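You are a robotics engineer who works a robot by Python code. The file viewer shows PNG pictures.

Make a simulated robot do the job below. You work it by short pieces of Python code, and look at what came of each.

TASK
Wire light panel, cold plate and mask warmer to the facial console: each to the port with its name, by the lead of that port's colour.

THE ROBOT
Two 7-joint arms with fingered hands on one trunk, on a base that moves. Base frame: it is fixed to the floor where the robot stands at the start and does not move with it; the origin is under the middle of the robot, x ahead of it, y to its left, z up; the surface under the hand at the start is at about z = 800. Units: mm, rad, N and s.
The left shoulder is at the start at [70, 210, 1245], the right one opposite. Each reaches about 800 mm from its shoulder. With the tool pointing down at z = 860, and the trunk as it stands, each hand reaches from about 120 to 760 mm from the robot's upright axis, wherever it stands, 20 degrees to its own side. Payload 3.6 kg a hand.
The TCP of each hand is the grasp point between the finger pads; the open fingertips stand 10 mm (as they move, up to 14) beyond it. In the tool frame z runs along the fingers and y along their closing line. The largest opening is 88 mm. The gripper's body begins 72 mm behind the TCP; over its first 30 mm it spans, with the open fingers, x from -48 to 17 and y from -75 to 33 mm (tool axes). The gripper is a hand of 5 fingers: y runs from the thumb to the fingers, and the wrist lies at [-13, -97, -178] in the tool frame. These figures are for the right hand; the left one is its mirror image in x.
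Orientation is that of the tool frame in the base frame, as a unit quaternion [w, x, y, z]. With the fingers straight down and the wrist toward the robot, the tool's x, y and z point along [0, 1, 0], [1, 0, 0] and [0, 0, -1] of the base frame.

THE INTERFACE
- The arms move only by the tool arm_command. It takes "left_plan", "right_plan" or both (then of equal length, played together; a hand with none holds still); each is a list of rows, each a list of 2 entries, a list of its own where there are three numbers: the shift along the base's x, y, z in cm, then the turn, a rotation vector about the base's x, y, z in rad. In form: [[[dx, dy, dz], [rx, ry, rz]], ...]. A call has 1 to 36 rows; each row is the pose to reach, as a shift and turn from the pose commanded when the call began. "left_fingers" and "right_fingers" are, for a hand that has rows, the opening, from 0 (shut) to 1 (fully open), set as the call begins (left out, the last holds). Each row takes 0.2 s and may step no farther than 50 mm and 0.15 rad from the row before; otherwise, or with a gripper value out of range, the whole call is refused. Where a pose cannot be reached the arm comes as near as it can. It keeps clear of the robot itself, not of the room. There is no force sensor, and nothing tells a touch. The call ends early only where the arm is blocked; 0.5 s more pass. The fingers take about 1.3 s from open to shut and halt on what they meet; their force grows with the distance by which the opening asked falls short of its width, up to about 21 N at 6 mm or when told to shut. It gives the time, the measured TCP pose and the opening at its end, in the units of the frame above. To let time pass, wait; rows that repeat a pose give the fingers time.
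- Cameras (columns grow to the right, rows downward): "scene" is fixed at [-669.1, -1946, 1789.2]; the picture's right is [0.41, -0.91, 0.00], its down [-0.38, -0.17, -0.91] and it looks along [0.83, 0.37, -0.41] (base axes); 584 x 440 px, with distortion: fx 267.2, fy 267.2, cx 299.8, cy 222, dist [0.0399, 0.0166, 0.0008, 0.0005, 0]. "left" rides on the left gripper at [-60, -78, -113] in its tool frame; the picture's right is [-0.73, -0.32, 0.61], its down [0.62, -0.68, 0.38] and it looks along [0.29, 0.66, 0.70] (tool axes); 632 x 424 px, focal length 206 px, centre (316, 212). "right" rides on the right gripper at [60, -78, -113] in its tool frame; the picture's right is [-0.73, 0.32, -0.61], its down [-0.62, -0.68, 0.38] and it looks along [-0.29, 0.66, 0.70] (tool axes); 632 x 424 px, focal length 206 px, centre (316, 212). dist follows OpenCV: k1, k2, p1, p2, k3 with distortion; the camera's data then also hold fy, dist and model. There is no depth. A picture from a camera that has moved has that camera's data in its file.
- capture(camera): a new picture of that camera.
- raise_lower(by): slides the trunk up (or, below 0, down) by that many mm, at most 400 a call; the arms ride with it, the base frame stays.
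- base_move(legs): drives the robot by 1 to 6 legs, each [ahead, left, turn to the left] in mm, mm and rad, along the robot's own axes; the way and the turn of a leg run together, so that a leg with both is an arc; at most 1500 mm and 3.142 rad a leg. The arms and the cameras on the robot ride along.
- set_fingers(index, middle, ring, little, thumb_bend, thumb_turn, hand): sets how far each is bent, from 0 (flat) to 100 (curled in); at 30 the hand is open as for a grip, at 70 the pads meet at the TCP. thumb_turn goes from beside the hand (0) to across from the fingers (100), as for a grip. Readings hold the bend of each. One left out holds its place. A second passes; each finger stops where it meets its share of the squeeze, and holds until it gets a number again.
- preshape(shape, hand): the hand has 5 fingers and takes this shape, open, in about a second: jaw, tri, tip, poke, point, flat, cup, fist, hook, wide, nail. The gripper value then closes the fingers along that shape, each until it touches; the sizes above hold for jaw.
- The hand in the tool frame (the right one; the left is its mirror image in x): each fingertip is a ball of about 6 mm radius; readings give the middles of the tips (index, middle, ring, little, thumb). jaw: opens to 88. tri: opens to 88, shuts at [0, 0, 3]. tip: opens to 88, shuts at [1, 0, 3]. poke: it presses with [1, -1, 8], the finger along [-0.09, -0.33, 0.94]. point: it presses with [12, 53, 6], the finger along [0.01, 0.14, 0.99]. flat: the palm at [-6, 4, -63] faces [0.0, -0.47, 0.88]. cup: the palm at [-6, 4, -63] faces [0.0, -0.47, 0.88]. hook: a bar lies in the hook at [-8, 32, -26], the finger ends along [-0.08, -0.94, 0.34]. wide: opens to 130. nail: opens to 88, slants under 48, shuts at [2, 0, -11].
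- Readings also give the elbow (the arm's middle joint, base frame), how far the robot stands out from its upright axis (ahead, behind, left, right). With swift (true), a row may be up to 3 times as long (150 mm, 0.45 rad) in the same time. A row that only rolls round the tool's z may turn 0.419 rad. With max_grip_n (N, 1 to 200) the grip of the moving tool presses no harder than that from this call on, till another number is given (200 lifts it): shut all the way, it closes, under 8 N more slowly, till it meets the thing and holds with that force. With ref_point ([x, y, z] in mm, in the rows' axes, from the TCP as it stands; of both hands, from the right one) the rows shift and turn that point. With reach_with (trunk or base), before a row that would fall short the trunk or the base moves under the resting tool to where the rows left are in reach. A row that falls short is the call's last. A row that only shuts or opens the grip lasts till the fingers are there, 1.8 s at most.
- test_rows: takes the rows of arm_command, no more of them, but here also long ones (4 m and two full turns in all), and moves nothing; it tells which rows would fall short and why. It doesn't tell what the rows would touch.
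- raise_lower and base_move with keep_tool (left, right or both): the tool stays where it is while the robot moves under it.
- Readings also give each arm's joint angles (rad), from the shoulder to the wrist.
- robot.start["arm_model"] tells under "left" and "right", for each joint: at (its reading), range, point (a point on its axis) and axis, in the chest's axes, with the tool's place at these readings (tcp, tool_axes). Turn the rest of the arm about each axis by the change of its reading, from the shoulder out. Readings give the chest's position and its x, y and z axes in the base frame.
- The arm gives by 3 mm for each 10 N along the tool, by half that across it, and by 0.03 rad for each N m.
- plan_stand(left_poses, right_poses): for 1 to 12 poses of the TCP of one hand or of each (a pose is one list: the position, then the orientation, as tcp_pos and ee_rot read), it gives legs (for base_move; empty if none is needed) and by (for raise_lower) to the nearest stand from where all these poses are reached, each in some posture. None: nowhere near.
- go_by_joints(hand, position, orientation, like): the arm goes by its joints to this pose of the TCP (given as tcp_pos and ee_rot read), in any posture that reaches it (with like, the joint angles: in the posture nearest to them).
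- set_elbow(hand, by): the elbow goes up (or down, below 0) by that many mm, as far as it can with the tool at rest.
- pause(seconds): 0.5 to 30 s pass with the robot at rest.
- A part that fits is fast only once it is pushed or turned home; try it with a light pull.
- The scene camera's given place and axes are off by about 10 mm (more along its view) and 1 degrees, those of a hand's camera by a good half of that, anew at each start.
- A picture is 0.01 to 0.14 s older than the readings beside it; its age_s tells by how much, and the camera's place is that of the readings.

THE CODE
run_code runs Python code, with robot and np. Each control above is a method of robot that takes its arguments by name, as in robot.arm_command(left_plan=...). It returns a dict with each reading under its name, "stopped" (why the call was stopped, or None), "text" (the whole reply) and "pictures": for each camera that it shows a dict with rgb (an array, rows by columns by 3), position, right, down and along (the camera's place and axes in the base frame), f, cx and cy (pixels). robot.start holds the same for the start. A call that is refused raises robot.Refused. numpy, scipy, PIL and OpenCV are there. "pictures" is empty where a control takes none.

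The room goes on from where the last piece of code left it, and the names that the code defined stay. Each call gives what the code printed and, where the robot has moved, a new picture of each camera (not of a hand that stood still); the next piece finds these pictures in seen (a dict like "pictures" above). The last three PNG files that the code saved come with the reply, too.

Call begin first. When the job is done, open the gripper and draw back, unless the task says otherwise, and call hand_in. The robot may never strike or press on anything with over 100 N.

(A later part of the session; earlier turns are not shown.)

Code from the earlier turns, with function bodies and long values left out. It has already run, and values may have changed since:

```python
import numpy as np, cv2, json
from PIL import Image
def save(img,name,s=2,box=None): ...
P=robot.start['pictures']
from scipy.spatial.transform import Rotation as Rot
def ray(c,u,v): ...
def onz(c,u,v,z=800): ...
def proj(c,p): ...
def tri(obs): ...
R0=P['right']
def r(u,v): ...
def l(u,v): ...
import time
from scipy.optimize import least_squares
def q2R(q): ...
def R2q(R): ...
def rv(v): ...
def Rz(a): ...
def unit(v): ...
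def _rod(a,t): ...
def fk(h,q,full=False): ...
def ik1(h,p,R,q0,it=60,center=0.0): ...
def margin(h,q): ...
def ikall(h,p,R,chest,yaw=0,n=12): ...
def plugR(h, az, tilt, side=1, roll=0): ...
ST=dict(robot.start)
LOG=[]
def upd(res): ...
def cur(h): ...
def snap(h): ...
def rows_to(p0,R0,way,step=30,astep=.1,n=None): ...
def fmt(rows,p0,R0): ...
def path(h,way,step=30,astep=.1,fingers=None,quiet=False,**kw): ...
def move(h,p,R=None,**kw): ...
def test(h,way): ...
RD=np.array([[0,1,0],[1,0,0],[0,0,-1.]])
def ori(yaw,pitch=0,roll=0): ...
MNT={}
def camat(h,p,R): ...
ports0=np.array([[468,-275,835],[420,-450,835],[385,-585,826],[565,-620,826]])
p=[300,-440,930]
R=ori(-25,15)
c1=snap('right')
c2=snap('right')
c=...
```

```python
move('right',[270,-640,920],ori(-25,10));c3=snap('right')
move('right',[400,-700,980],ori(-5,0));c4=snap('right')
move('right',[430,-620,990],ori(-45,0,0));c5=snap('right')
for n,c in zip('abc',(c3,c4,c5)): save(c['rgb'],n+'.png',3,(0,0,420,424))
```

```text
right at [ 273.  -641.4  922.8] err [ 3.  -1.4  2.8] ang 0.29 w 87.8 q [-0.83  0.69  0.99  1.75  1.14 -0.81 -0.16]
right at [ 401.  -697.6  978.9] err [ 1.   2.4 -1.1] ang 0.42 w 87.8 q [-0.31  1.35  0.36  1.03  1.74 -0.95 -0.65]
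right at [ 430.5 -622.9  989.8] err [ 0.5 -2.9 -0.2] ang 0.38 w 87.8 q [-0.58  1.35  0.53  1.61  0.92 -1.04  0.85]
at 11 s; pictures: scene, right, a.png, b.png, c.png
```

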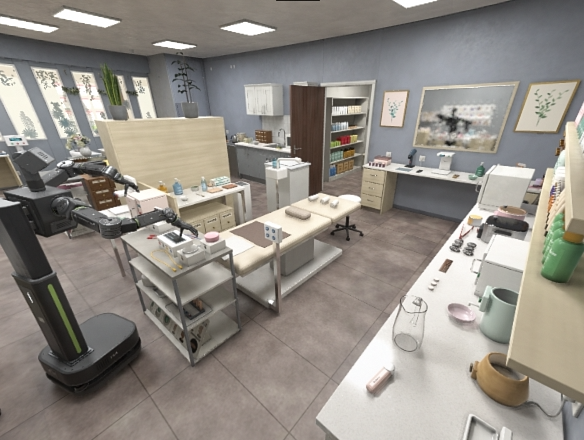

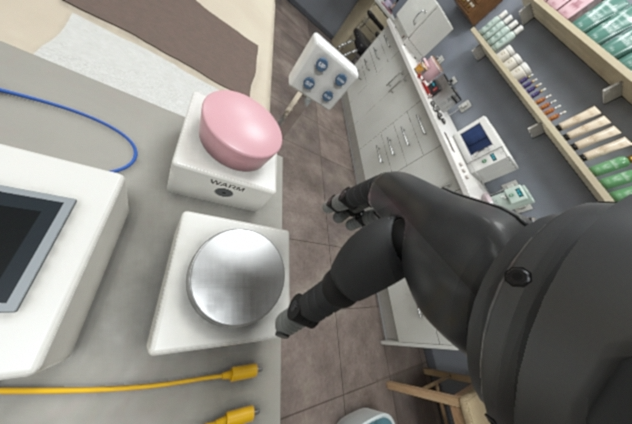

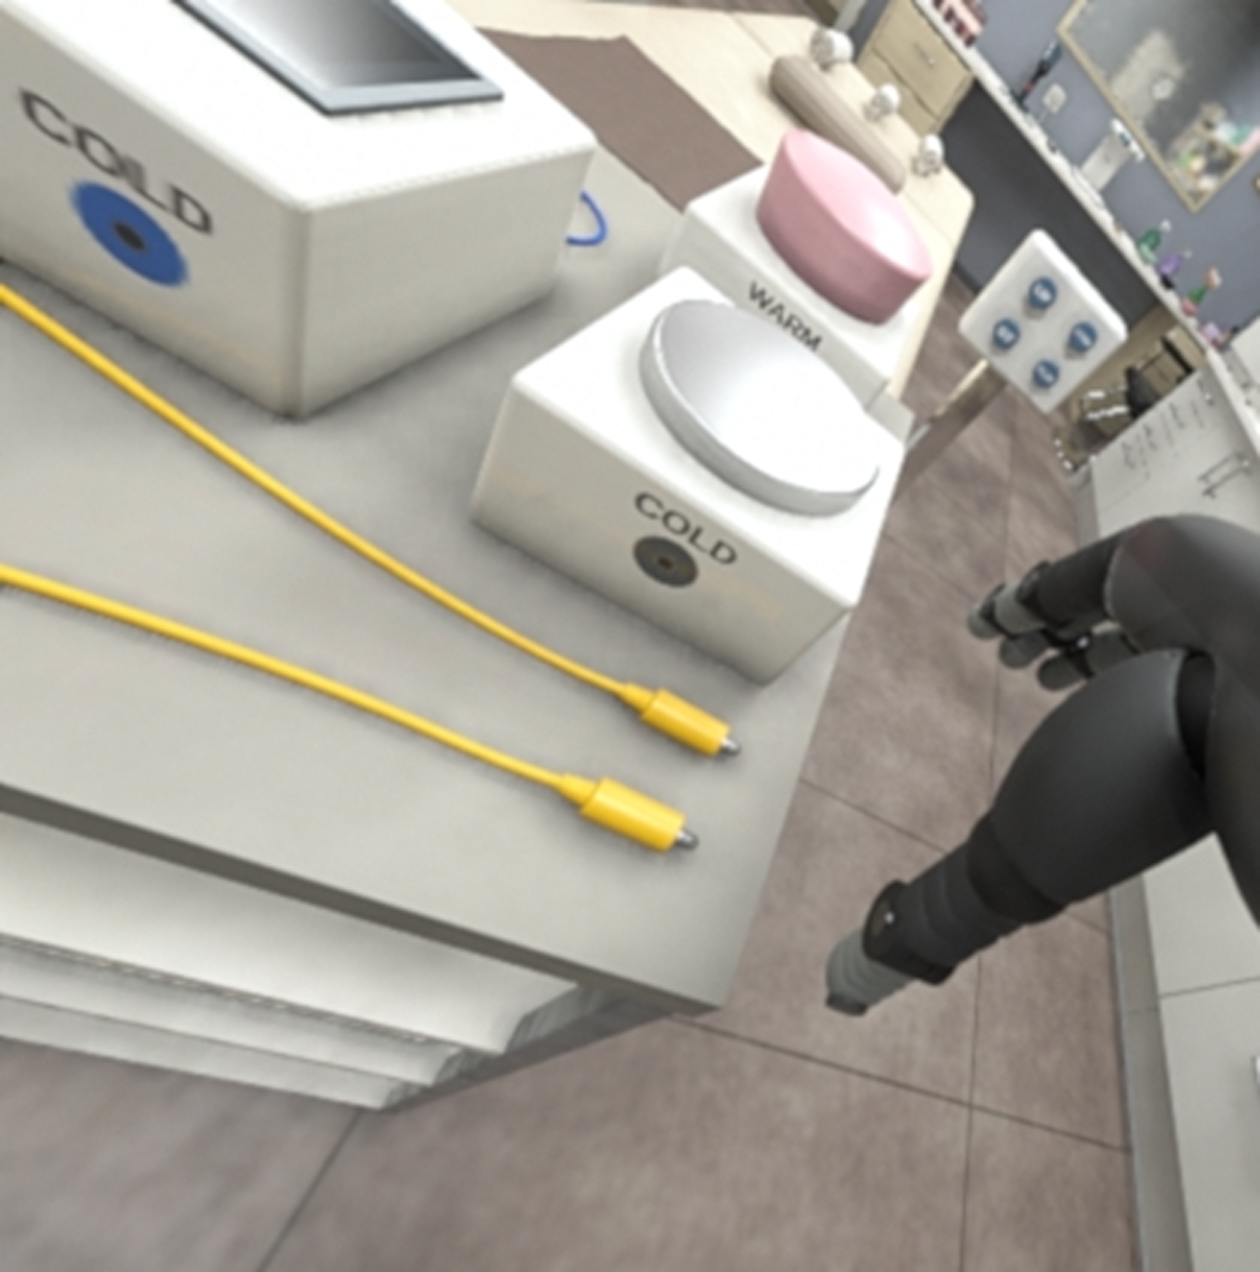

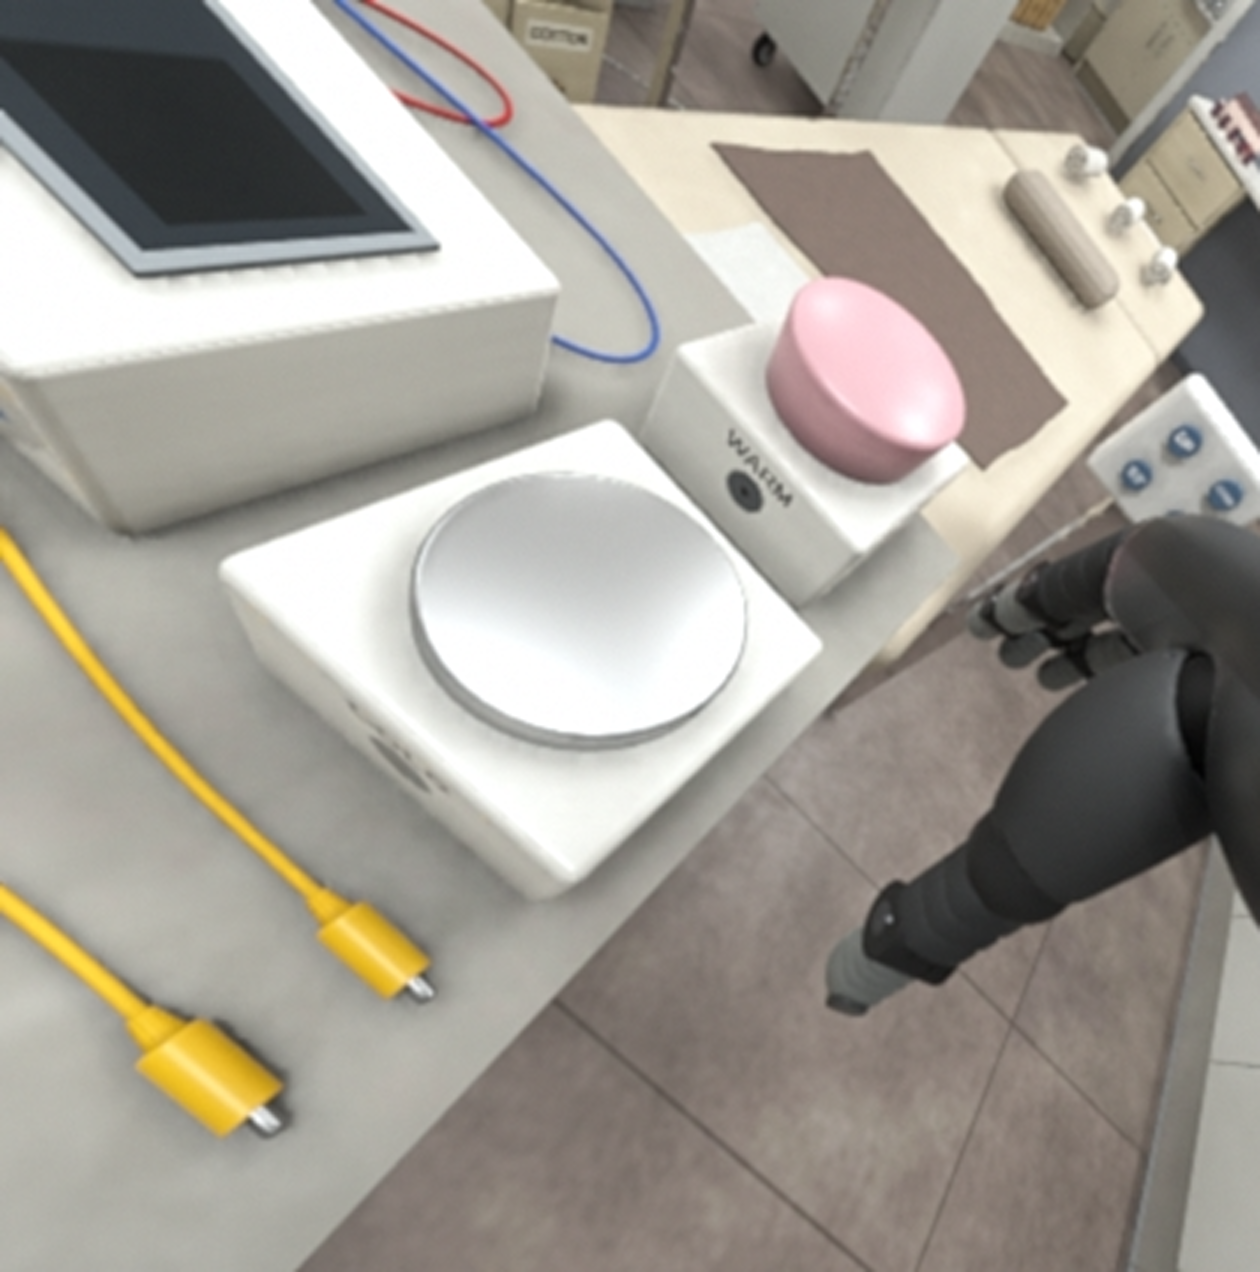

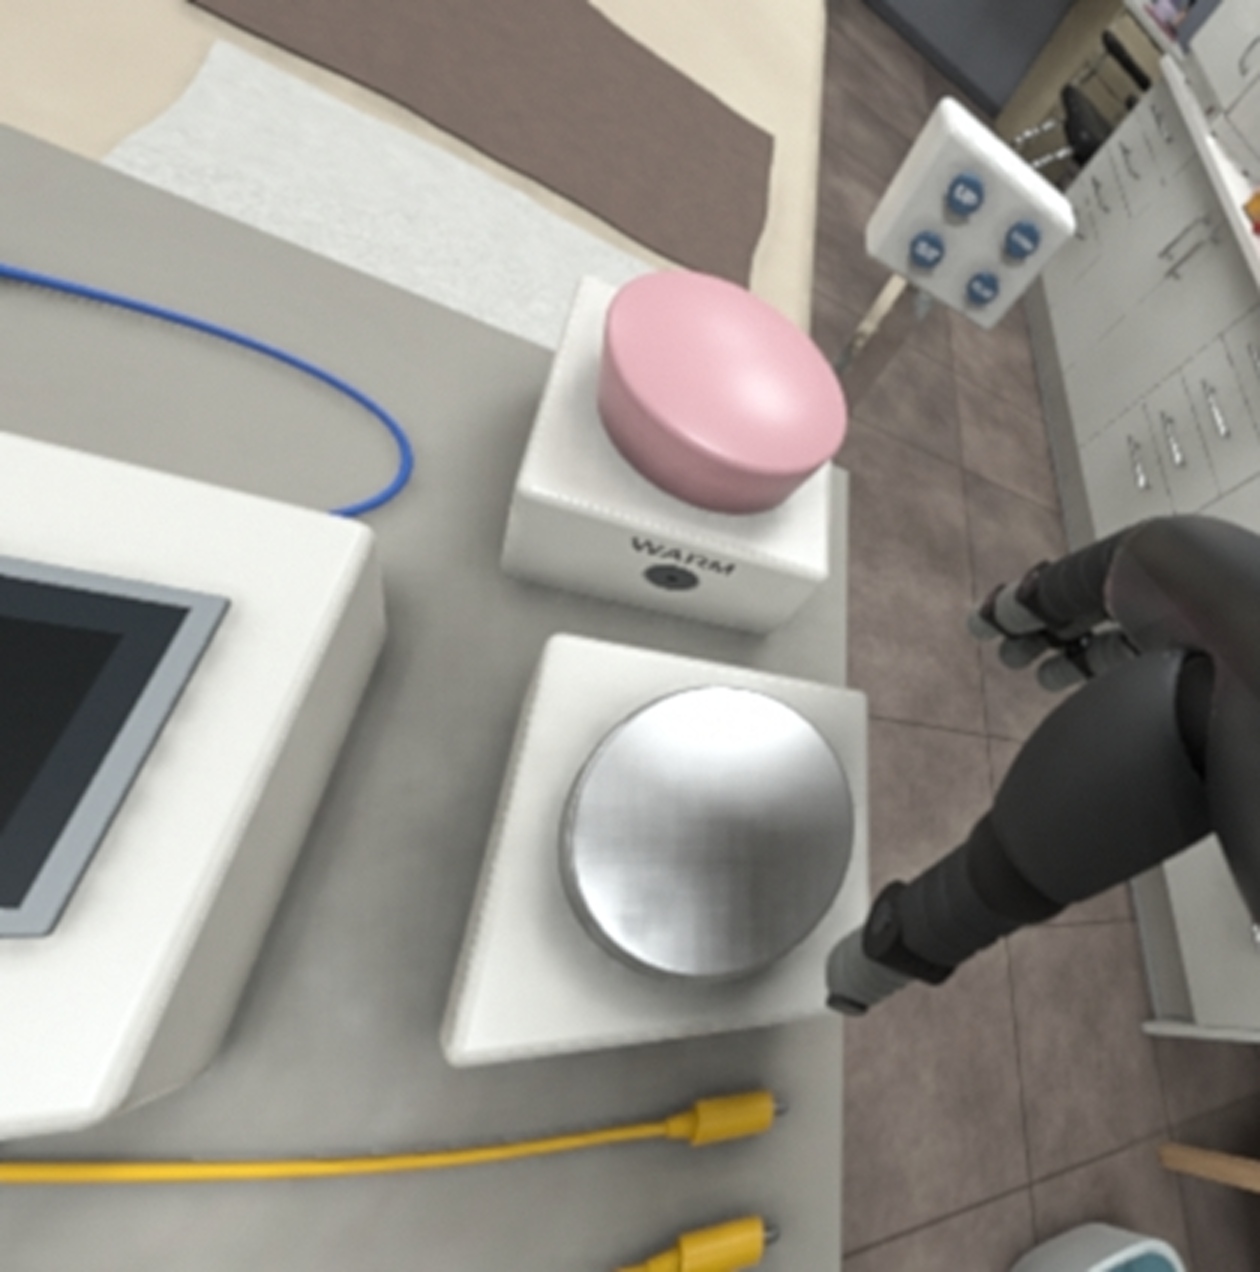

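```python
def sheet(cs,name='sheet.png',cols=3):
    ims=[]
    for c in cs:
        im=c['rgb'].copy();cv2.putText(im,str(c['id']),(5,25),0,.8,(255,0,255),2);ims.append(im)
    while len(ims)%cols: ims.append(np.zeros_like(ims[0]))
    Image.fromarray(np.vstack([np.hstack(ims[i:i+cols]) for i in range(0,len(ims),cols)])).save(name)
ports0=np.array([[468,-275,835],[420,-450,835]])
cand=[([330,-520,980],ori(-50,0,0)),([300,-400,940],ori(-65,0,0)),([310,-420,930],ori(-40,0,-25)),([330,-470,930],ori(-10,10,-20)),([350,-480,940],ori(15,25,0)),([330,-440,920],ori(0,40,15)),([310,-450,930],ori(-20,15,25))]
q=np.array(ST['right_joint angles'])
for p,R in cand:
    c=camat('right',p,R);q,e=ik1('right',np.array(p)-ST['chest position'],R,q,center=.2)
    print(c['position'],proj(c,ports0).ravel(),q,round(e,1))
```

```text
[ 325.83 -421.68 1093.  ] [-278.75  186.62  156.94  220.9 ] [-0.84  0.97  0.81  2.21  0.63 -1.38  1.06] 0.0
[ 321.41 -303.95 1053.  ] [-31.85 164.24 239.72 170.57] [-1.12  1.11  0.57  2.48  0.34 -1.38  1.82] 64.1
[ 315.9  -291.62 1007.06] [-22.24 -83.93 258.22 151.73] [-0.87  2.21 -0.04  2.39  0.64 -1.32  2.18] 0.0
[ 256.2  -360.49 1000.82] [ 94.57 -11.78 242.83 187.77] [ 0.07  1.87 -1.04  2.33 -0.18 -0.94  1.81] 0.0
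[ 220.06 -452.7  1009.45] [180.93 149.95 252.53 256.14] [ 0.01  1.9  -1.15  2.02 -1.53 -0.66  2.97] 46.1
[ 190.11 -411.29  965.37] [179.39 205.97 287.01 284.77] [ 0.44  1.72 -1.71  2.02 -1.57 -1.03  2.97] 49.5
[ 210.39 -406.7  1033.23] [164.25 188.8  288.57 236.11] [ 1.61  2.17 -2.3   2.11 -0.23 -0.01  1.88] 0.0
at 11 s; pictures: none, as the robot has not moved
```

```python
cs=[]
for p,R in [([340,-520,970],ori(-40,0,0)),([330,-480,935],ori(-35,5,-18)),([330,-480,935],ori(-10,15,-15)),([370,-490,945],ori(15,25,0)),([340,-450,925],ori(0,40,15)),([330,-470,935],ori(-20,20,22))]:
    res=move('right',p,R)
    cs.append(snap('right'))
    if res['stopped']:break
sheet(cs)
```

```text
right at [ 343.8 -520.6  969.8] err [ 3.8 -0.6 -0.2] ang 0.42 w 87.8 q [-0.83  0.96  0.81  2.17  0.69 -1.26  0.87]
right at [ 325.8 -478.8  934.7] err [-4.2  1.2 -0.3] ang 0.53 w 87.8 q [-0.84  1.07  0.47  2.33  0.24 -1.41  1.08]
right at [ 330.2 -480.5  936.2] err [ 0.2 -0.5  1.2] ang 0.24 w 87.8 q [-0.98  0.75  0.67  2.31  0.3  -0.79  0.52]
right at [ 369.  -489.4  945.5] err [-1.   0.6  0.5] ang 0.18 w 87.8 q [-0.88  0.84  0.76  1.87  1.89 -0.6  -0.96]
right at [ 341.  -449.   924.6] err [ 1.   1.  -0.4] ang 0.39 w 87.8 q [-0.74  0.45  0.73  1.89  2.09 -0.67 -1.22]
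right at [ 330.1 -470.3  935.4] err [ 0.1 -0.3  0.4] ang 0.58 w 87.8 q [-1.1   0.73  0.77  2.07  1.44 -0.33 -0.05]
at 20 s; pictures: scene, right, sheet.png
```

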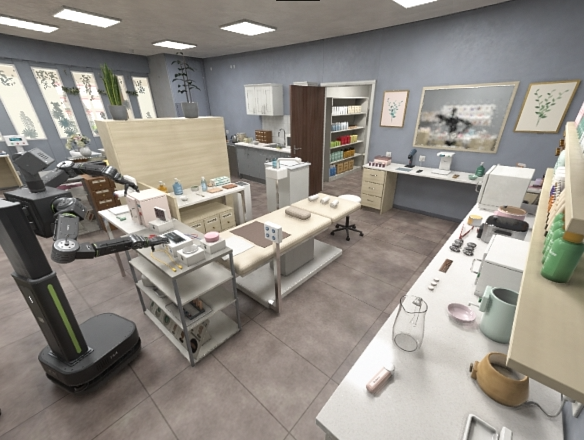

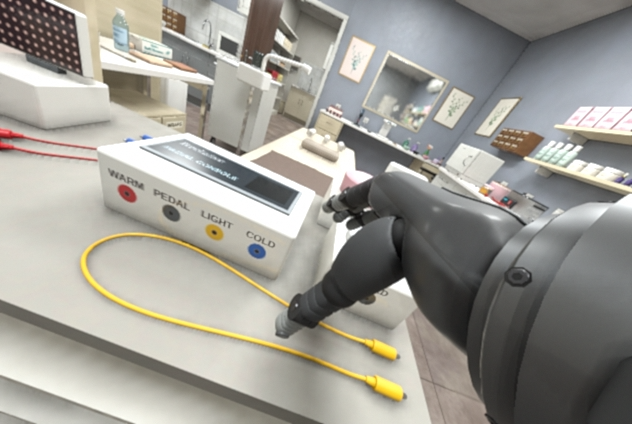

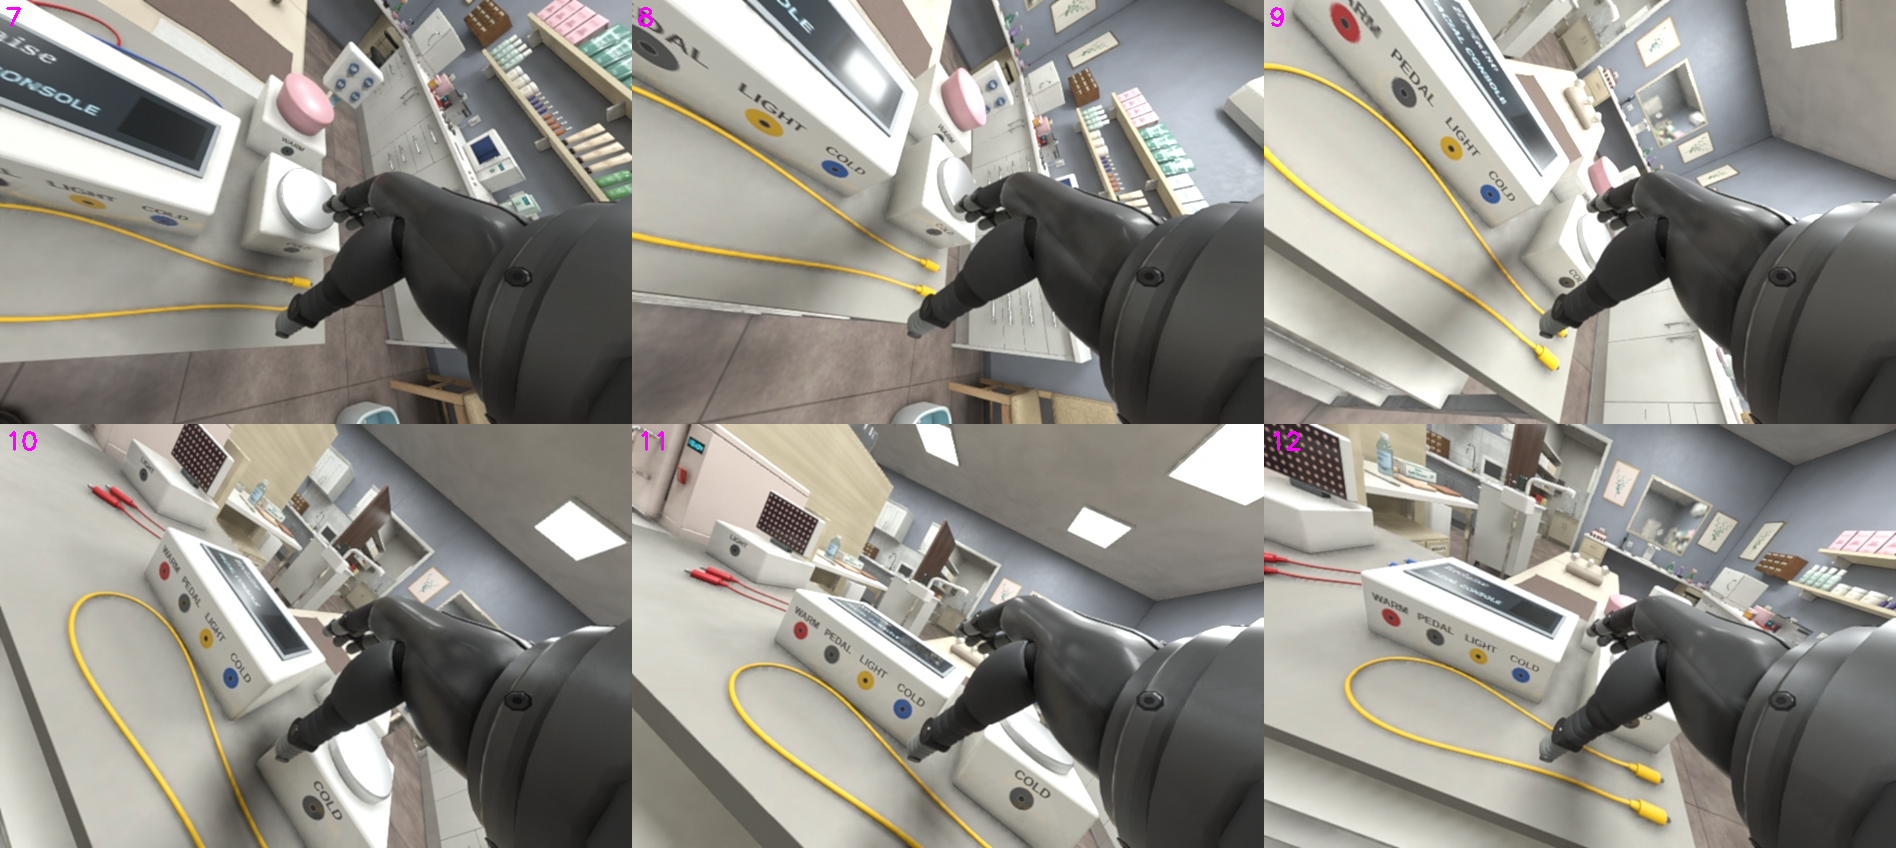

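```python
move('right',[260,-560,1000],ori(-20,10,0));snap('right')
cs=[]
for p,R in [([500,60,1020],ori(0,10,0)),([490,110,930],ori(10,20,0)),([500,60,935],ori(-15,30,-15)),([420,-120,950],ori(-15,15,0)),([380,-230,935],ori(-10,20,15)),([380,-250,935],ori(-35,25,0)),([360,-260,930],ori(-20,35,-20)),([370,-240,950],ori(0,15,0))]:
    res=move('left',p,R)
    cs.append(snap('left'))
    if res['stopped']:break
sheet(cs)
```

```text
right at [ 257.6 -560.3  998.5] err [-2.4 -0.3 -1.5] ang 0.41 w 87.8 q [-0.87  0.55  1.19  2.16  1.12 -1.09 -0.06]
left at [ 500.2   61.3 1020.6] err [0.2 1.3 0.6] ang 0.18 w 87.4 q [ 1.88  0.48 -2.14  2.15  0.7  -1.25  1.95]
left at [487.4 108.7 927.3] err [-2.6 -1.3 -2.7] ang 0.2 w 87.4 q [ 1.8   0.26 -2.54  2.13  0.39 -1.42  2.54]
left at [501.3  60.9 936.6] err [1.3 0.9 1.6] ang 0.34 w 87.4 q [ 1.52  0.7  -2.28  2.07 -0.41 -0.94  2.31]
left at [ 419.6 -120.8  950. ] err [-0.4 -0.8  0. ] ang 0.41 w 87.4 q [ 1.6  -0.05 -2.09  1.95  0.49 -1.41  2.08]
left at [ 404.5 -168.4  943.6] err [24.5 61.6  8.6] ang 10.31 w 87.4 q [ 1.74 -0.41 -2.2   1.74  0.77 -1.42  2.22]
left at [ 377.2 -248.3  935.6] err [-2.8  1.7  0.6] ang 0.29 w 87.4 q [ 1.49 -0.32 -2.14  1.7   0.22 -1.26  2.  ]
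left at [ 363.1 -260.9  930. ] err [ 3.1 -0.9  0. ] ang 0.39 w 87.4 q [ 1.11 -0.19 -2.03  1.68 -0.29 -1.35  2.1 ]
left at [ 363.6 -252.8  936.9] err [ -6.4 -12.8 -13.1] ang 23.93 w 87.4 q [ 0.59 -0.19 -1.54  1.66 -0.46 -1.42  1.45]
at 36 s; pictures: scene, right, left, sheet.png
```

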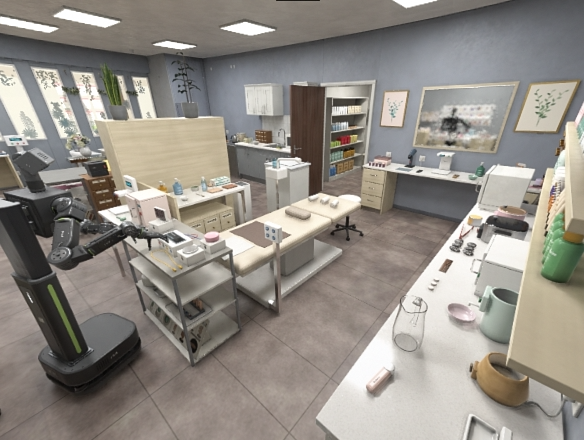

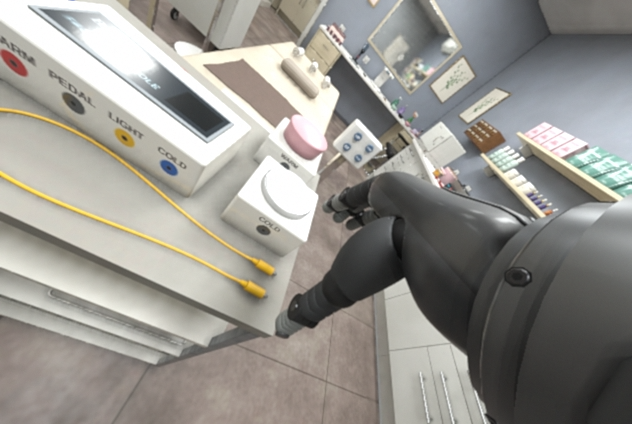

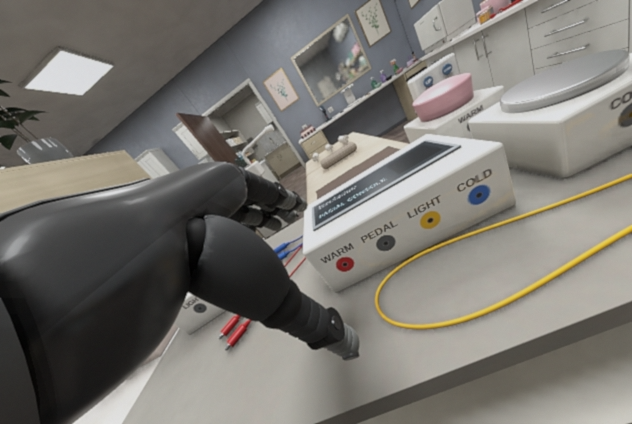

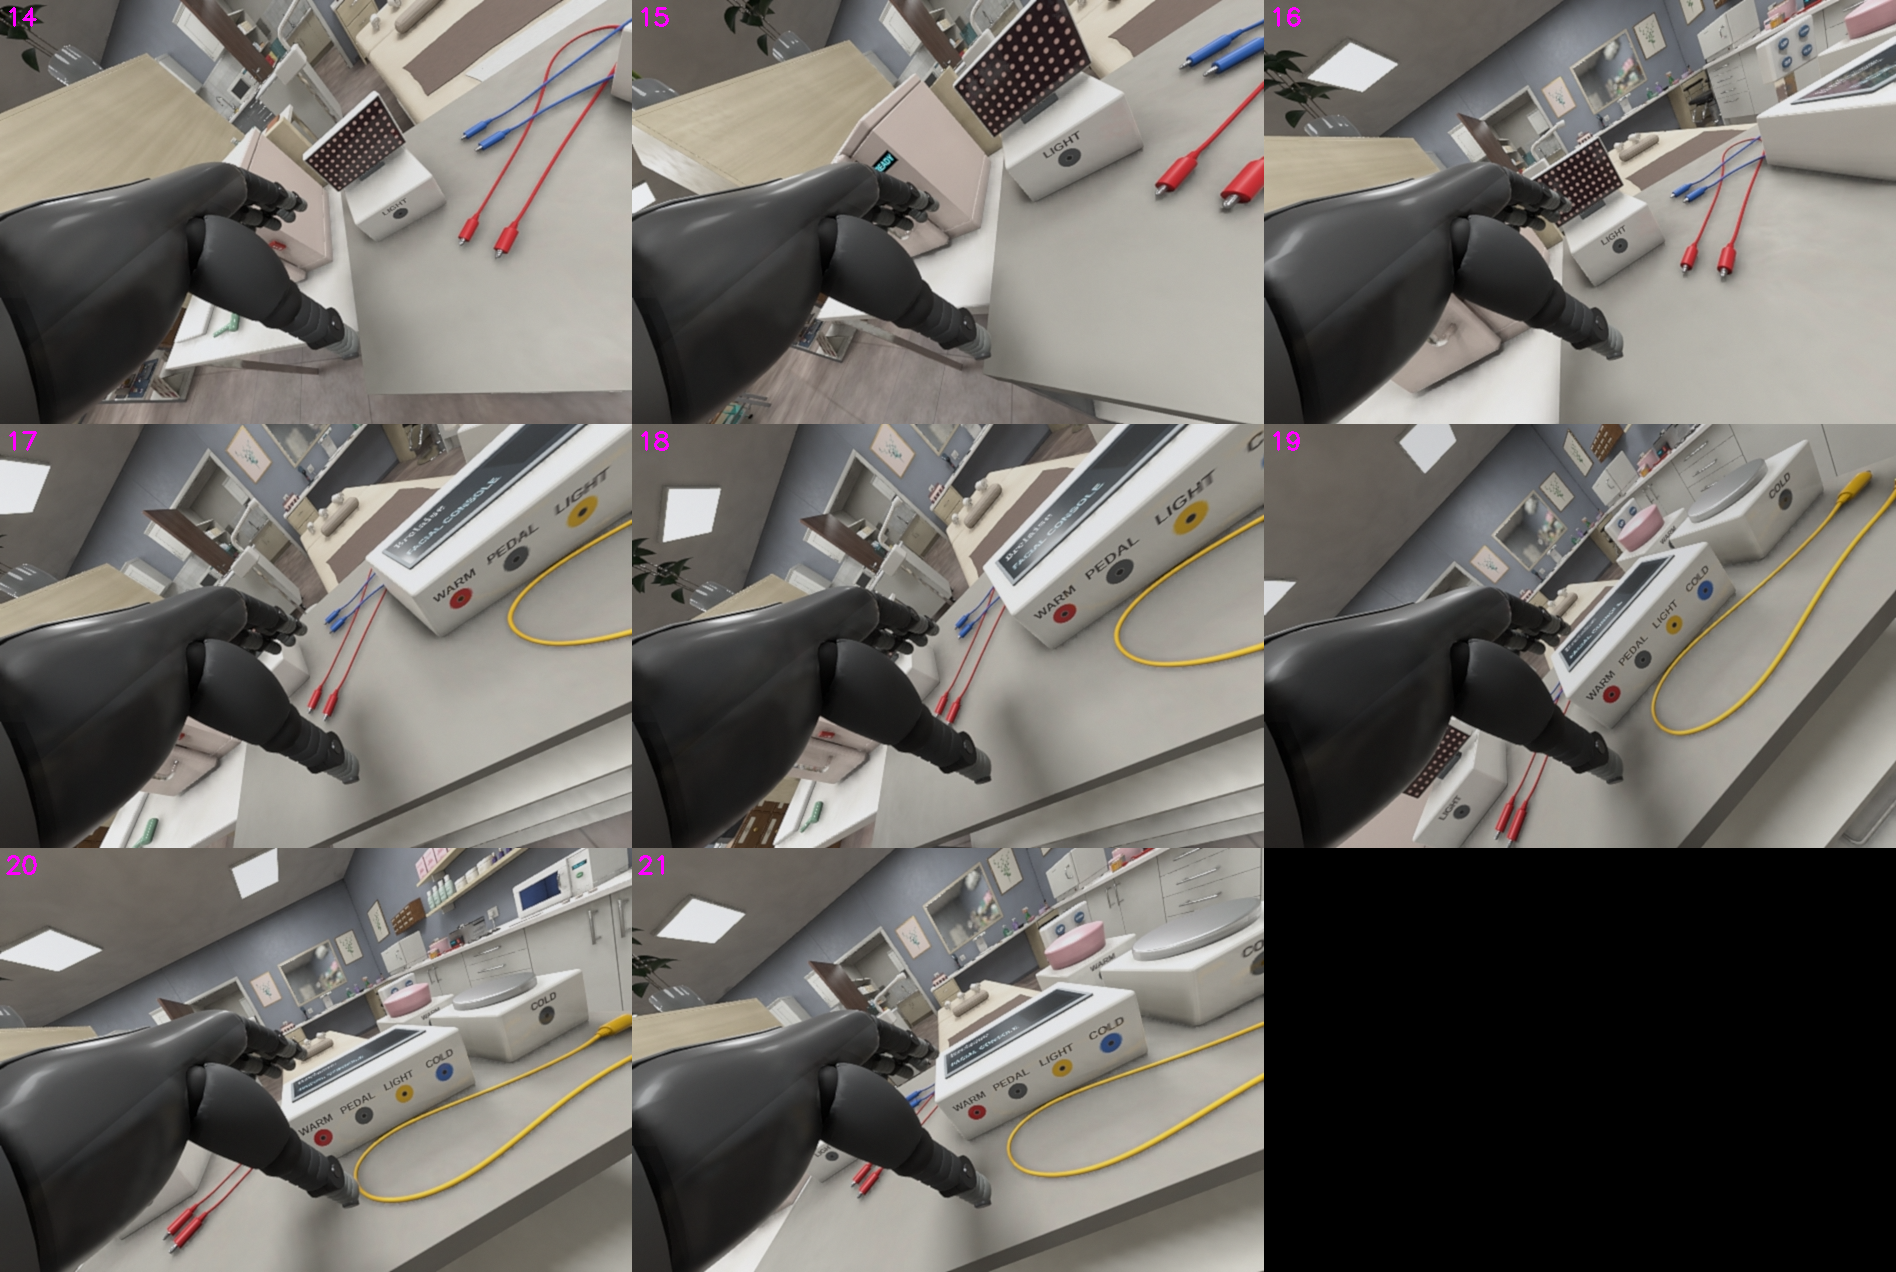

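```python
from scipy.ndimage import map_coordinates, gaussian_filter
def dirv(az): return np.array([np.cos(np.radians(az)),np.sin(np.radians(az)),0.])
UP=np.array([0,0,1.])
def sample(c,uv,order=3):
    return np.stack([map_coordinates(c['rgb'][...,k].astype(float),[uv[...,1],uv[...,0]],order=order,mode='nearest') for k in range(3)],-1)
def rect(c,P0,ex,ey,hw,hh,res=.25):
    X,Y=np.meshgrid(np.arange(-hw,hw,res),np.arange(-hh,hh,res))
    pts=np.array(P0)+X[...,None]*ex+Y[...,None]*ey
    return np.clip(sample(c,proj(c,pts)),0,255).astype(np.uint8)
def portfit(c,P0,az,r0=11.,search=12):
    ex=dirv(az-90);ey=-UP;P0=np.array(P0,float)
    uv=proj(c,P0)
    if (P0-c['position'])@c['along']<20 or not(12<uv[0]<620 and 12<uv[1]<412): return None
    hw=search+r0+4
    im=rect(c,P0,ex,ey,hw,hw,.5).astype(np.float32).min(-1)
    k=int((r0+3)*2);yy,xx=np.mgrid[-k:k+1,-k:k+1]*.5
    T=(np.hypot(xx,yy)>r0).astype(np.float32)
    m=cv2.matchTemplate(im,T,cv2.TM_CCOEFF_NORMED);j,i=np.unravel_index(m.argmax(),m.shape)
    sc=m.max();cx=(i+k)*.5-hw;cy=(j+k)*.5-hw;r=r0
    th=np.linspace(0,2*np.pi,72,endpoint=False)
    for it in range(3):
        rr=np.arange(r-3.5,r+3.5,.1)
        X=cx+np.outer(np.cos(th),rr);Y=cy+np.outer(np.sin(th),rr)
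        v=sample(c,proj(c,P0+X[...,None]*ex+Y[...,None]*ey)).min(-1)
        g=gaussian_filter(np.gradient(v,axis=1),(0,3),mode='nearest');re=rr[g.argmax(1)]
        ex_,ey_=cx+re*np.cos(th),cy+re*np.sin(th)
        s=least_squares(lambda a:np.hypot(ex_-a[0],ey_-a[1])-a[2],[cx,cy,r],loss='soft_l1',f_scale=.2)
        cx,cy,r=s.x
    Pn=P0+cx*ex+cy*ey
    return dict(uv=proj(c,Pn),P=Pn,r=r,sc=sc,rms=np.sqrt(np.mean(s.fun**2)))
G={}
G['cW']=tri([(LOG[3],99.5,105),(LOG[12],126.5,193),(LOG[10],164,147),(LOG[20],323,290)])[0]
G['cP']=tri([(LOG[3],161,145),(LOG[12],171,213),(LOG[10],184,179),(LOG[20],364,267)])[0]
G['cL']=tri([(LOG[3],211.5,177),(LOG[12],215,232),(LOG[10],206,214),(LOG[20],404,245)])[0]
G['cC']=tri([(LOG[3],253.5,204),(LOG[12],257,251),(LOG[10],231,254),(LOG[20],444,224)])[0]
G['cold']=tri([(LOG[4],221.5,187),(LOG[10],314,383),(LOG[11],390,374),(LOG[20],547,167)])[0]
G['warm']=tri([(LOG[5],248,163.5),(LOG[6],223.5,192),(LOG[7],287,150)])[0]
G['light']=tri([(LOG[14],400,213),(LOG[15],437,157),(LOG[16],356,245),(LOG[11],103,126)])[0]
print(G)
AZ=dict(cW=-15,cP=-15,cL=-15,cC=-15,cold=-15,warm=-15,light=-8)
OBS=[]
for c in LOG:
    for k in G:
        if (G[k]-c['position'])@dirv(AZ[k])/np.linalg.norm(G[k]-c['position'])<.35: continue
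        f=portfit(c,G[k],AZ[k])
        if f and f['sc']>.7 and f['rms']<.6:
            OBS.append((c['id'],k,f['uv']));print(c['id'],k,f['uv'],round(f['r'],2),round(f['sc'],2),round(f['rms'],2))
```

```text
{'cW': array([ 481.2 , -270.58,  827.64]), 'cP': array([ 458.18, -330.1 ,  831.93]), 'cL': array([ 437.23, -386.94,  835.59]), 'cC': array([ 417.37, -442.21,  837.84]), 'cold': array([ 373.  , -589.54,  839.85]), 'warm': array([ 557.2 , -622.51,  834.61]), 'light': array([640.42,  -2.01, 832.68])}
0 warm [314.64 239.44] 10.65 0.89 0.54
2 cW [131.93 157.31] 11.72 0.9 0.5
2 cP [168.43 184.82] 11.52 0.92 0.42
2 cL [201.67 209.89] 11.48 0.9 0.27
2 cC [232.09 232.7 ] 11.13 0.92 0.4
2 cold [302.22 283.9 ] 11.1 0.91 0.39
2 warm [317.94 215.34] 11.13 0.87 0.53
3 cW [ 99.68 105.42] 12.16 0.88 0.33
3 cP [161.28 144.9 ] 11.86 0.9 0.22
3 cL [211.53 177.11] 11.71 0.91 0.21
3 cC [253.21 203.75] 11.5 0.94 0.22
4 cC [43.38 78.53] 11.39 0.95 0.31
4 cold [221.47 187.  ] 11.3 0.94 0.17
5 warm [247.79 163.48] 11.25 0.94 0.22
6 warm [223.48 192.15] 11.73 0.91 0.34
7 cL [ 87.97 201.94] 12.03 0.88 0.59
7 warm [286.93 150.82] 11.47 0.92 0.21
8 cL [132.43 123.12] 12.03 0.88 0.31
8 cC [202.76 168.92] 11.68 0.92 0.35
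8 cold [301.63 231.63] 11.41 0.91 0.4
9 cW [80.96 23.31] 12.16 0.87 0.28
9 cP [139.78  92.58] 11.85 0.9 0.2
9 cL [187.   148.17] 11.62 0.92 0.19
9 cC [225.75 193.93] 11.42 0.95 0.16
9 cold [302.39 282.06] 11.24 0.91 0.16
10 cW [164.02 146.59] 11.7 0.91 0.33
10 cP [183.82 178.64] 11.48 0.93 0.26
10 cL [205.81 214.15] 11.32 0.92 0.25
10 cC [230.2  253.73] 11.2 0.95 0.19
10 cold [312.8  383.31] 11.45 0.93 0.16
10 light [143.12  50.23] 11.13 0.93 0.22
11 cW [168.22 206.1 ] 11.76 0.91 0.19
11 cP [199.29 229.98] 11.62 0.92 0.18
11 cL [233.04 256.  ] 11.51 0.93 0.13
11 cC [270.17 284.55] 11.39 0.95 0.11
11 cold [388.97 374.2 ] 11.58 0.92 0.13
11 light [102.47 125.96] 11.26 0.93 0.14
12 cW [126.85 193.31] 11.86 0.91 0.3
12 cP [170.79 212.8 ] 11.63 0.92 0.26
12 cL [214.   231.96] 11.49 0.92 0.21
12 cC [256.45 250.83] 11.31 0.94 0.23
13 cP [ 72.94 102.24] 11.6 0.92 0.3
13 cL [124.11 136.96] 11.49 0.92 0.29
13 cC [168.4  166.98] 11.25 0.94 0.31
13 cold [262.63 229.43] 11.23 0.93 0.28
14 light [399.96 213.05] 12.63 0.84 0.22
15 light [436.88 157.35] 12.74 0.78 0.12
16 light [355.73 245.33] 12.6 0.82 0.15
17 cP [515.56 134.75] 13.23 0.71 0.26
17 cL [581.78  87.62] 13.13 0.75 0.3
18 cL [558.08  93.87] 13.22 0.74 0.26
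19 cW [347.27 269.91] 12.98 0.76 0.13
19 cP [378.59 235.11] 12.96 0.76 0.19
19 cL [409.73 200.48] 12.76 0.82 0.2
19 cC [440.9  165.95] 12.57 0.85 0.23
19 cold [521.02  75.03] 12.41 0.85 0.18
20 cW [322.91 289.21] 13.02 0.75 0.13
20 cP [363.68 267.09] 12.89 0.76 0.15
20 cL [404.04 245.33] 12.77 0.83 0.15
20 cC [444.04 223.63] 12.64 0.84 0.23
20 cold [546.25 167.07] 12.47 0.84 0.21
21 cW [344.55 263.86] 12.99 0.77 0.2
21 cP [385.35 242.75] 12.9 0.76 0.19
21 cL [429.73 219.76] 12.81 0.82 0.2
21 cC [478.54 194.54] 12.65 0.83 0.28
at 36 s; pictures: none, as the robot has not moved
```

```python
sift=cv2.SIFT_create(contrastThreshold=.02)
def handmask(h):
    m=np.full((424,632),255,np.uint8)
    poly=np.array([[315,195],[380,160],[470,185],[540,200],[632,190],[632,424],[460,424],[450,350],[400,300],[330,330],[285,350],[262,325],[315,270]])
    if h=='left': poly=poly*[-1,1]+[632,0];poly[:,1]+=0
    cv2.fillPoly(m,[poly.astype(np.int32)],0);m=cv2.erode(m,np.ones((25,25),np.uint8));return m
FE={}
for c in LOG:
    g=cv2.cvtColor(cv2.resize(c['rgb'],None,fx=2,fy=2,interpolation=cv2.INTER_CUBIC),cv2.COLOR_RGB2GRAY)
    kp,de=sift.detectAndCompute(g,cv2.resize(handmask(c['h']),None,fx=2,fy=2))
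    FE[c['id']]=(np.array([k.pt for k in kp])/2-.25-.125,de)
def rays(c,uv):
    d=c['along']+np.outer((uv[:,0]-c['cx'])/c['f'],c['right'])+np.outer((uv[:,1]-c['cy'])/c['f'],c['down']);return d/np.linalg.norm(d,axis=1,keepdims=True)
def epi(a,b,ua,ub):
    da,db=rays(a,ua),rays(b,ub);t=unit(b['position']-a['position'])
    na=np.cross(t,da);nb=np.cross(t,db)
    return 205*np.sum(na*db,1)/np.sqrt(np.sum(na*na,1)+np.sum(nb*nb,1))
bf=cv2.BFMatcher();MT=[]
for i in range(len(LOG)):
    for j in range(i+1,len(LOG)):
        ms=[m for m,n in bf.knnMatch(FE[i][1],FE[j][1],k=2) if m.distance<.62*n.distance]
        if len(ms)<10: continue
        ua=FE[i][0][[m.queryIdx for m in ms]];ub=FE[j][0][[m.trainIdx for m in ms]]
        ok=np.abs(epi(LOG[i],LOG[j],ua,ub))<7
        if ok.sum()>=10: MT.append((i,j,ua[ok][:80],ub[ok][:80]))
print(len(MT),sum(len(m[2]) for m in MT))
def corr(c,x,dv=None):
    C=np.stack([c['right'],c['down'],c['along']],1);C=Rot.from_matrix(C).as_matrix()
    o=dict(c);t=x[:3]+(0 if dv is None else dv[:3]);w=x[3:6]+(0 if dv is None else dv[3:])
    o['position']=np.array(c['position'])+C@t;C=C@rv(w/200)
    o['right'],o['down'],o['along']=C.T;o['f']=c['f']+x[6];o['cx']=c['cx']+x[7];o['cy']=c['cy']+x[8];return o
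keys=list(G);NV=len(LOG)
def unpack(x): return dict(right=x[:9],left=x[9:18]),dict(zip(keys,x[18:39].reshape(7,3))),x[39:].reshape(-1,6)
def resid(x,sp=.6,sr=.4):
    X,Gp,D=unpack(x);cs=[corr(c,X[c['h']],D[i]) for i,c in enumerate(LOG[:NV])]
    r1=np.concatenate([proj(cs[i],Gp[k])-uv for i,k,uv in OBS])/.15
    r2=np.concatenate([epi(cs[i],cs[j],ua,ub) for i,j,ua,ub in MT])/.4
    r2=np.sign(r2)*np.sqrt(np.log1p(r2**2))
    r1=np.sign(r1)*np.sqrt(4*np.log1p(r1**2/4))
    pr=np.array([8,8,8,3,3,3,2,1.5,1.5])
    return np.r_[r1,r2,(D/[sp,sp,sp,sr,sr,sr]).ravel(),x[:9]/pr,x[9:18]/pr]
x0=np.r_[np.zeros(18),np.concatenate([G[k] for k in keys]),np.zeros(6*NV)]
t0=time.time();s=least_squares(resid,x0,max_nfev=15);print(time.time()-t0,s.cost)
X,Gp,D=unpack(s.x);print(X);print(Gp);print(D);print(D.std(0))
sd=np.sqrt(np.diag(np.linalg.inv(s.jac.T@s.jac)));print(sd[:39])
print('port rms',np.sqrt(np.mean(s.fun[:2*len(OBS)]**2))*.15)
```

```text
129 5508
49.7080340385437 1310.9669035994061
{'right': array([ 3.37, -1.69, -6.34,  1.84, -2.41, -0.92, -0.22, -0.46, -0.24]), 'left': array([ 3.76, -3.88, 11.04,  0.44, -1.24,  0.66, -0.06, -0.16, -0.22])}
{'cW': array([ 466.32, -272.27,  841.16]), 'cP': array([ 449.73, -327.93,  841.32]), 'cL': array([ 433.33, -383.55,  841.3 ]), 'cC': array([ 416.82, -439.27,  841.38]), 'cold': array([ 375.35, -588.9 ,  841.43]), 'warm': array([ 557.86, -617.09,  840.68]), 'light': array([633.44,   0.2 , 840.99])}
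[[-0.24  0.09  0.29  0.13  0.22  0.26]
 [-0.16  0.03  0.06 -0.14 -0.01  0.32]
 [-0.07 -0.19 -0.11 -0.19 -0.05 -0.22]
 [-0.35  0.25  0.27  0.07 -0.19  0.12]
 [-0.15 -0.12 -0.24  0.03 -0.13  0.07]
 [-0.04 -0.26 -0.07  0.2  -0.07 -0.15]
 [-0.1  -0.18  0.02  0.31 -0.02  0.05]
 [ 0.69 -0.2   0.01  0.03  0.16 -0.23]
 [-0.11  0.22  0.39  0.15 -0.21 -0.24]
 [-0.08 -0.07 -0.46 -0.17  0.2   0.23]
 [ 0.1   1.23  0.5  -0.27 -0.17  0.26]
 [ 0.4  -0.88 -0.11 -0.11  0.15 -0.24]
 [-0.25  0.74 -0.09 -0.12 -0.08 -0.01]
 [ 0.22 -0.65 -0.44 -0.02  0.15  0.07]
 [ 0.03  0.14  0.1   0.13 -0.1   0.09]
 [-0.33 -0.46 -0.3  -0.47  0.11  0.01]
 [-0.19 -0.64  0.03  0.18 -0.18  0.18]
 [ 0.34  1.09  0.48 -0.05  0.18 -0.07]
 [-0.26 -0.44  0.15  0.04 -0.17 -0.48]
 [ 0.07  0.04 -0.9   0.26 -0.2  -0.14]
 [ 0.09 -0.15  0.42  0.15  0.08  0.26]
 [ 0.44  0.37  0.01 -0.09  0.26 -0.15]]
[0.27 0.51 0.33 0.18 0.16 0.21]
[0.8  0.62 0.6  0.33 0.29 0.21 0.22 0.22 0.21 0.72 0.82 0.74 0.39 0.38 0.24 0.31 0.29 0.32 0.66 0.71 0.77 0.6  0.68 0.74 0.58 0.66 0.72 0.58 0.66 0.72 0.64
 0.72 0.78 0.85 0.8  1.02 0.97 0.85 0.94]
port rms 0.030180344963567564
at 36 s; pictures: none, as the robot has not moved
```

```python
XM={h:X[h].copy() for h in X};G={k:v.copy() for k,v in Gp.items()}
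C=[corr(c,XM[c['h']],D[i]) for i,c in enumerate(LOG)]
def shot(h):
    c=snap(h);c=corr(c,XM[h]);
    while len(C)<c['id']: C.append(None)
    C.append(c);return c
d=G['cW']-G['cC'];print('console az',np.degrees(np.arctan2(d[1],d[0]))-90)
def t3(i,u,v,s=3): return (C[i],u/s-(.5-.5/s),v/s-(.5-.5/s))
print('y1 tip',tri([t3(4,736,748),t3(5,430,995),t3(6,786,1106)]))
print('y2 tip',tri([t3(4,694,841),t3(5,275,1130),t3(6,776,1233)]))
print('y1 tail',tri([t3(4,624,691),t3(5,316,896),t3(6,668,1128)]))
print('y2 tail',tri([t3(4,562,783),t3(5,140,1016),t3(6,650,1268)]))
print('cold top FL',tri([t3(4,514,378),t3(5,222,570),t3(6,450,1062)]))
print('cold top BL',tri([t3(4,685,268),t3(5,610,421),t3(6,552,636)]))
print('cold top BR',tri([t3(4,908,440),t3(5,821,647),t3(6,866,694)]))
print('cold top FR',tri([t3(4,852,604),t3(5,570,880)]))
print('warm top FL',tri([t3(4,686,208),t3(5,680,349),t3(6,519,490)]))
print('warm top FR',tri([t3(5,859,556),t3(6,826,577)]))
print('cons top FR',tri([t3(4,305,207),t3(5,30,376),t3(6,100,1116)]))
print('cons top BR',tri([t3(4,594,148),t3(5,558,289),t3(6,372,530)]))
print('table BR',tri([t3(5,952,552),t3(6,848,468)]))
print('table FR',tri([t3(4,724,1005),(C[0],60+788/4-.4,1528/4-.4)]))
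def ortho(c,z=800,box=(200,900,-800,250),res=1.):
    xs=np.arange(box[1],box[0],-res);ys=np.arange(box[3],box[2],-res)
    Y,Xx=np.meshgrid(ys,xs);pts=np.stack([Xx,Y,np.full_like(Xx,z)],-1).astype(float)
    uv=proj(c,pts);ok=((pts-c['position'])@c['along']>10)
    im=cv2.remap(c['rgb'],uv[...,0].astype(np.float32),uv[...,1].astype(np.float32),cv2.INTER_CUBIC);im[~ok]=0
    return im
def grid(im,box,res,g=50):
    im=im.copy()
    for x in range(int(np.ceil(box[0]/g))*g,int(box[1])+1,g):
        r=int(round((box[1]-x)/res));cv2.line(im,(0,r),(12,r),(255,0,255),1);cv2.putText(im,str(x),(14,r+4),0,.4,(255,0,255),1)
        for y in range(int(np.ceil(box[2]/g))*g,int(box[3])+1,g):
            cc=int(round((box[3]-y)/res));cv2.drawMarker(im,(cc,r),(255,0,255),cv2.MARKER_CROSS,5,1)
    for y in range(int(np.ceil(box[2]/g))*g,int(box[3])+1,g):
        cc=int(round((box[3]-y)/res));cv2.putText(im,str(y),(cc-14,12),0,.4,(255,0,255),1)
    return im
box=(200,950,-800,250)
Image.fromarray(grid(ortho(C[0],803,box,.8),box,.8)).save('a.png');Image.fromarray(grid(ortho(C[1],803,box,.8),box,.8)).save('b.png')
```

```text
console az -16.50886469968451
y1 tip (array([ 324.06, -637.84,  809.78]), [array([0.8, 0.3]), array([-1., -0.]), array([-0.3, -0.4])])
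y2 tip (array([ 285.37, -625.68,  809.77]), [array([0.3, 0.4]), array([-0.7, -0.4]), array([ 0.1, -0.4])])
y1 tail (array([ 337.44, -592.66,  808.63]), [array([0.3, 0.1]), array([-0.6,  0.2]), array([-0. , -0.3])])
y2 tail (array([ 299.28, -580.94,  808.63]), [array([ 0.3, -0.1]), array([-0.2,  0.3]), array([-0.3,  0. ])])
cold top FL (array([ 393.65, -528.93,  873.55]), [array([0.4, 1.1]), array([-1.5, -1.4]), array([ 0.9, -0.6])])
cold top BL (array([ 515.44, -562.06,  873.88]), [array([-0.4, -0.1]), array([ 0.1, -0.2]), array([0.6, 0.1])])
cold top BR (array([ 479.79, -681.97,  879.39]), [array([-0.2,  0.8]), array([ 0.1, -1.5]), array([0.6, 0.4])])
cold top FR (array([ 361.01, -650.12,  873.33]), [array([0.1, 0.1]), array([-0. , -0.1])])
warm top FL (array([ 578.68, -556.17,  870.28]), [array([0.6, 0.2]), array([-0.7,  0.3]), array([-0.3, -0.6])])
warm top FR (array([ 544.99, -680.81,  869.46]), [array([ 0.6, -0.2]), array([-0.4,  0.5])])
cons top FR (array([ 409.29, -474.85,  882.61]), [array([-1.3, -0.4]), array([-3.1, -0.8]), array([ 4.7, -3.3])])
cons top BR (array([ 550.28, -515.2 ,  880.39]), [array([-0.2, -0.6]), array([0.4, 0.6]), array([-0.3,  0.1])])
table BR (array([ 655.21, -750.42,  817.86]), [array([ 1.4, -0.6]), array([-1. ,  1.3])])
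table FR (array([ 237.08, -648.32,  795.47]), [array([-0.,  0.]), array([ 0., -0.])])
at 36 s; pictures: a.png, b.png
```

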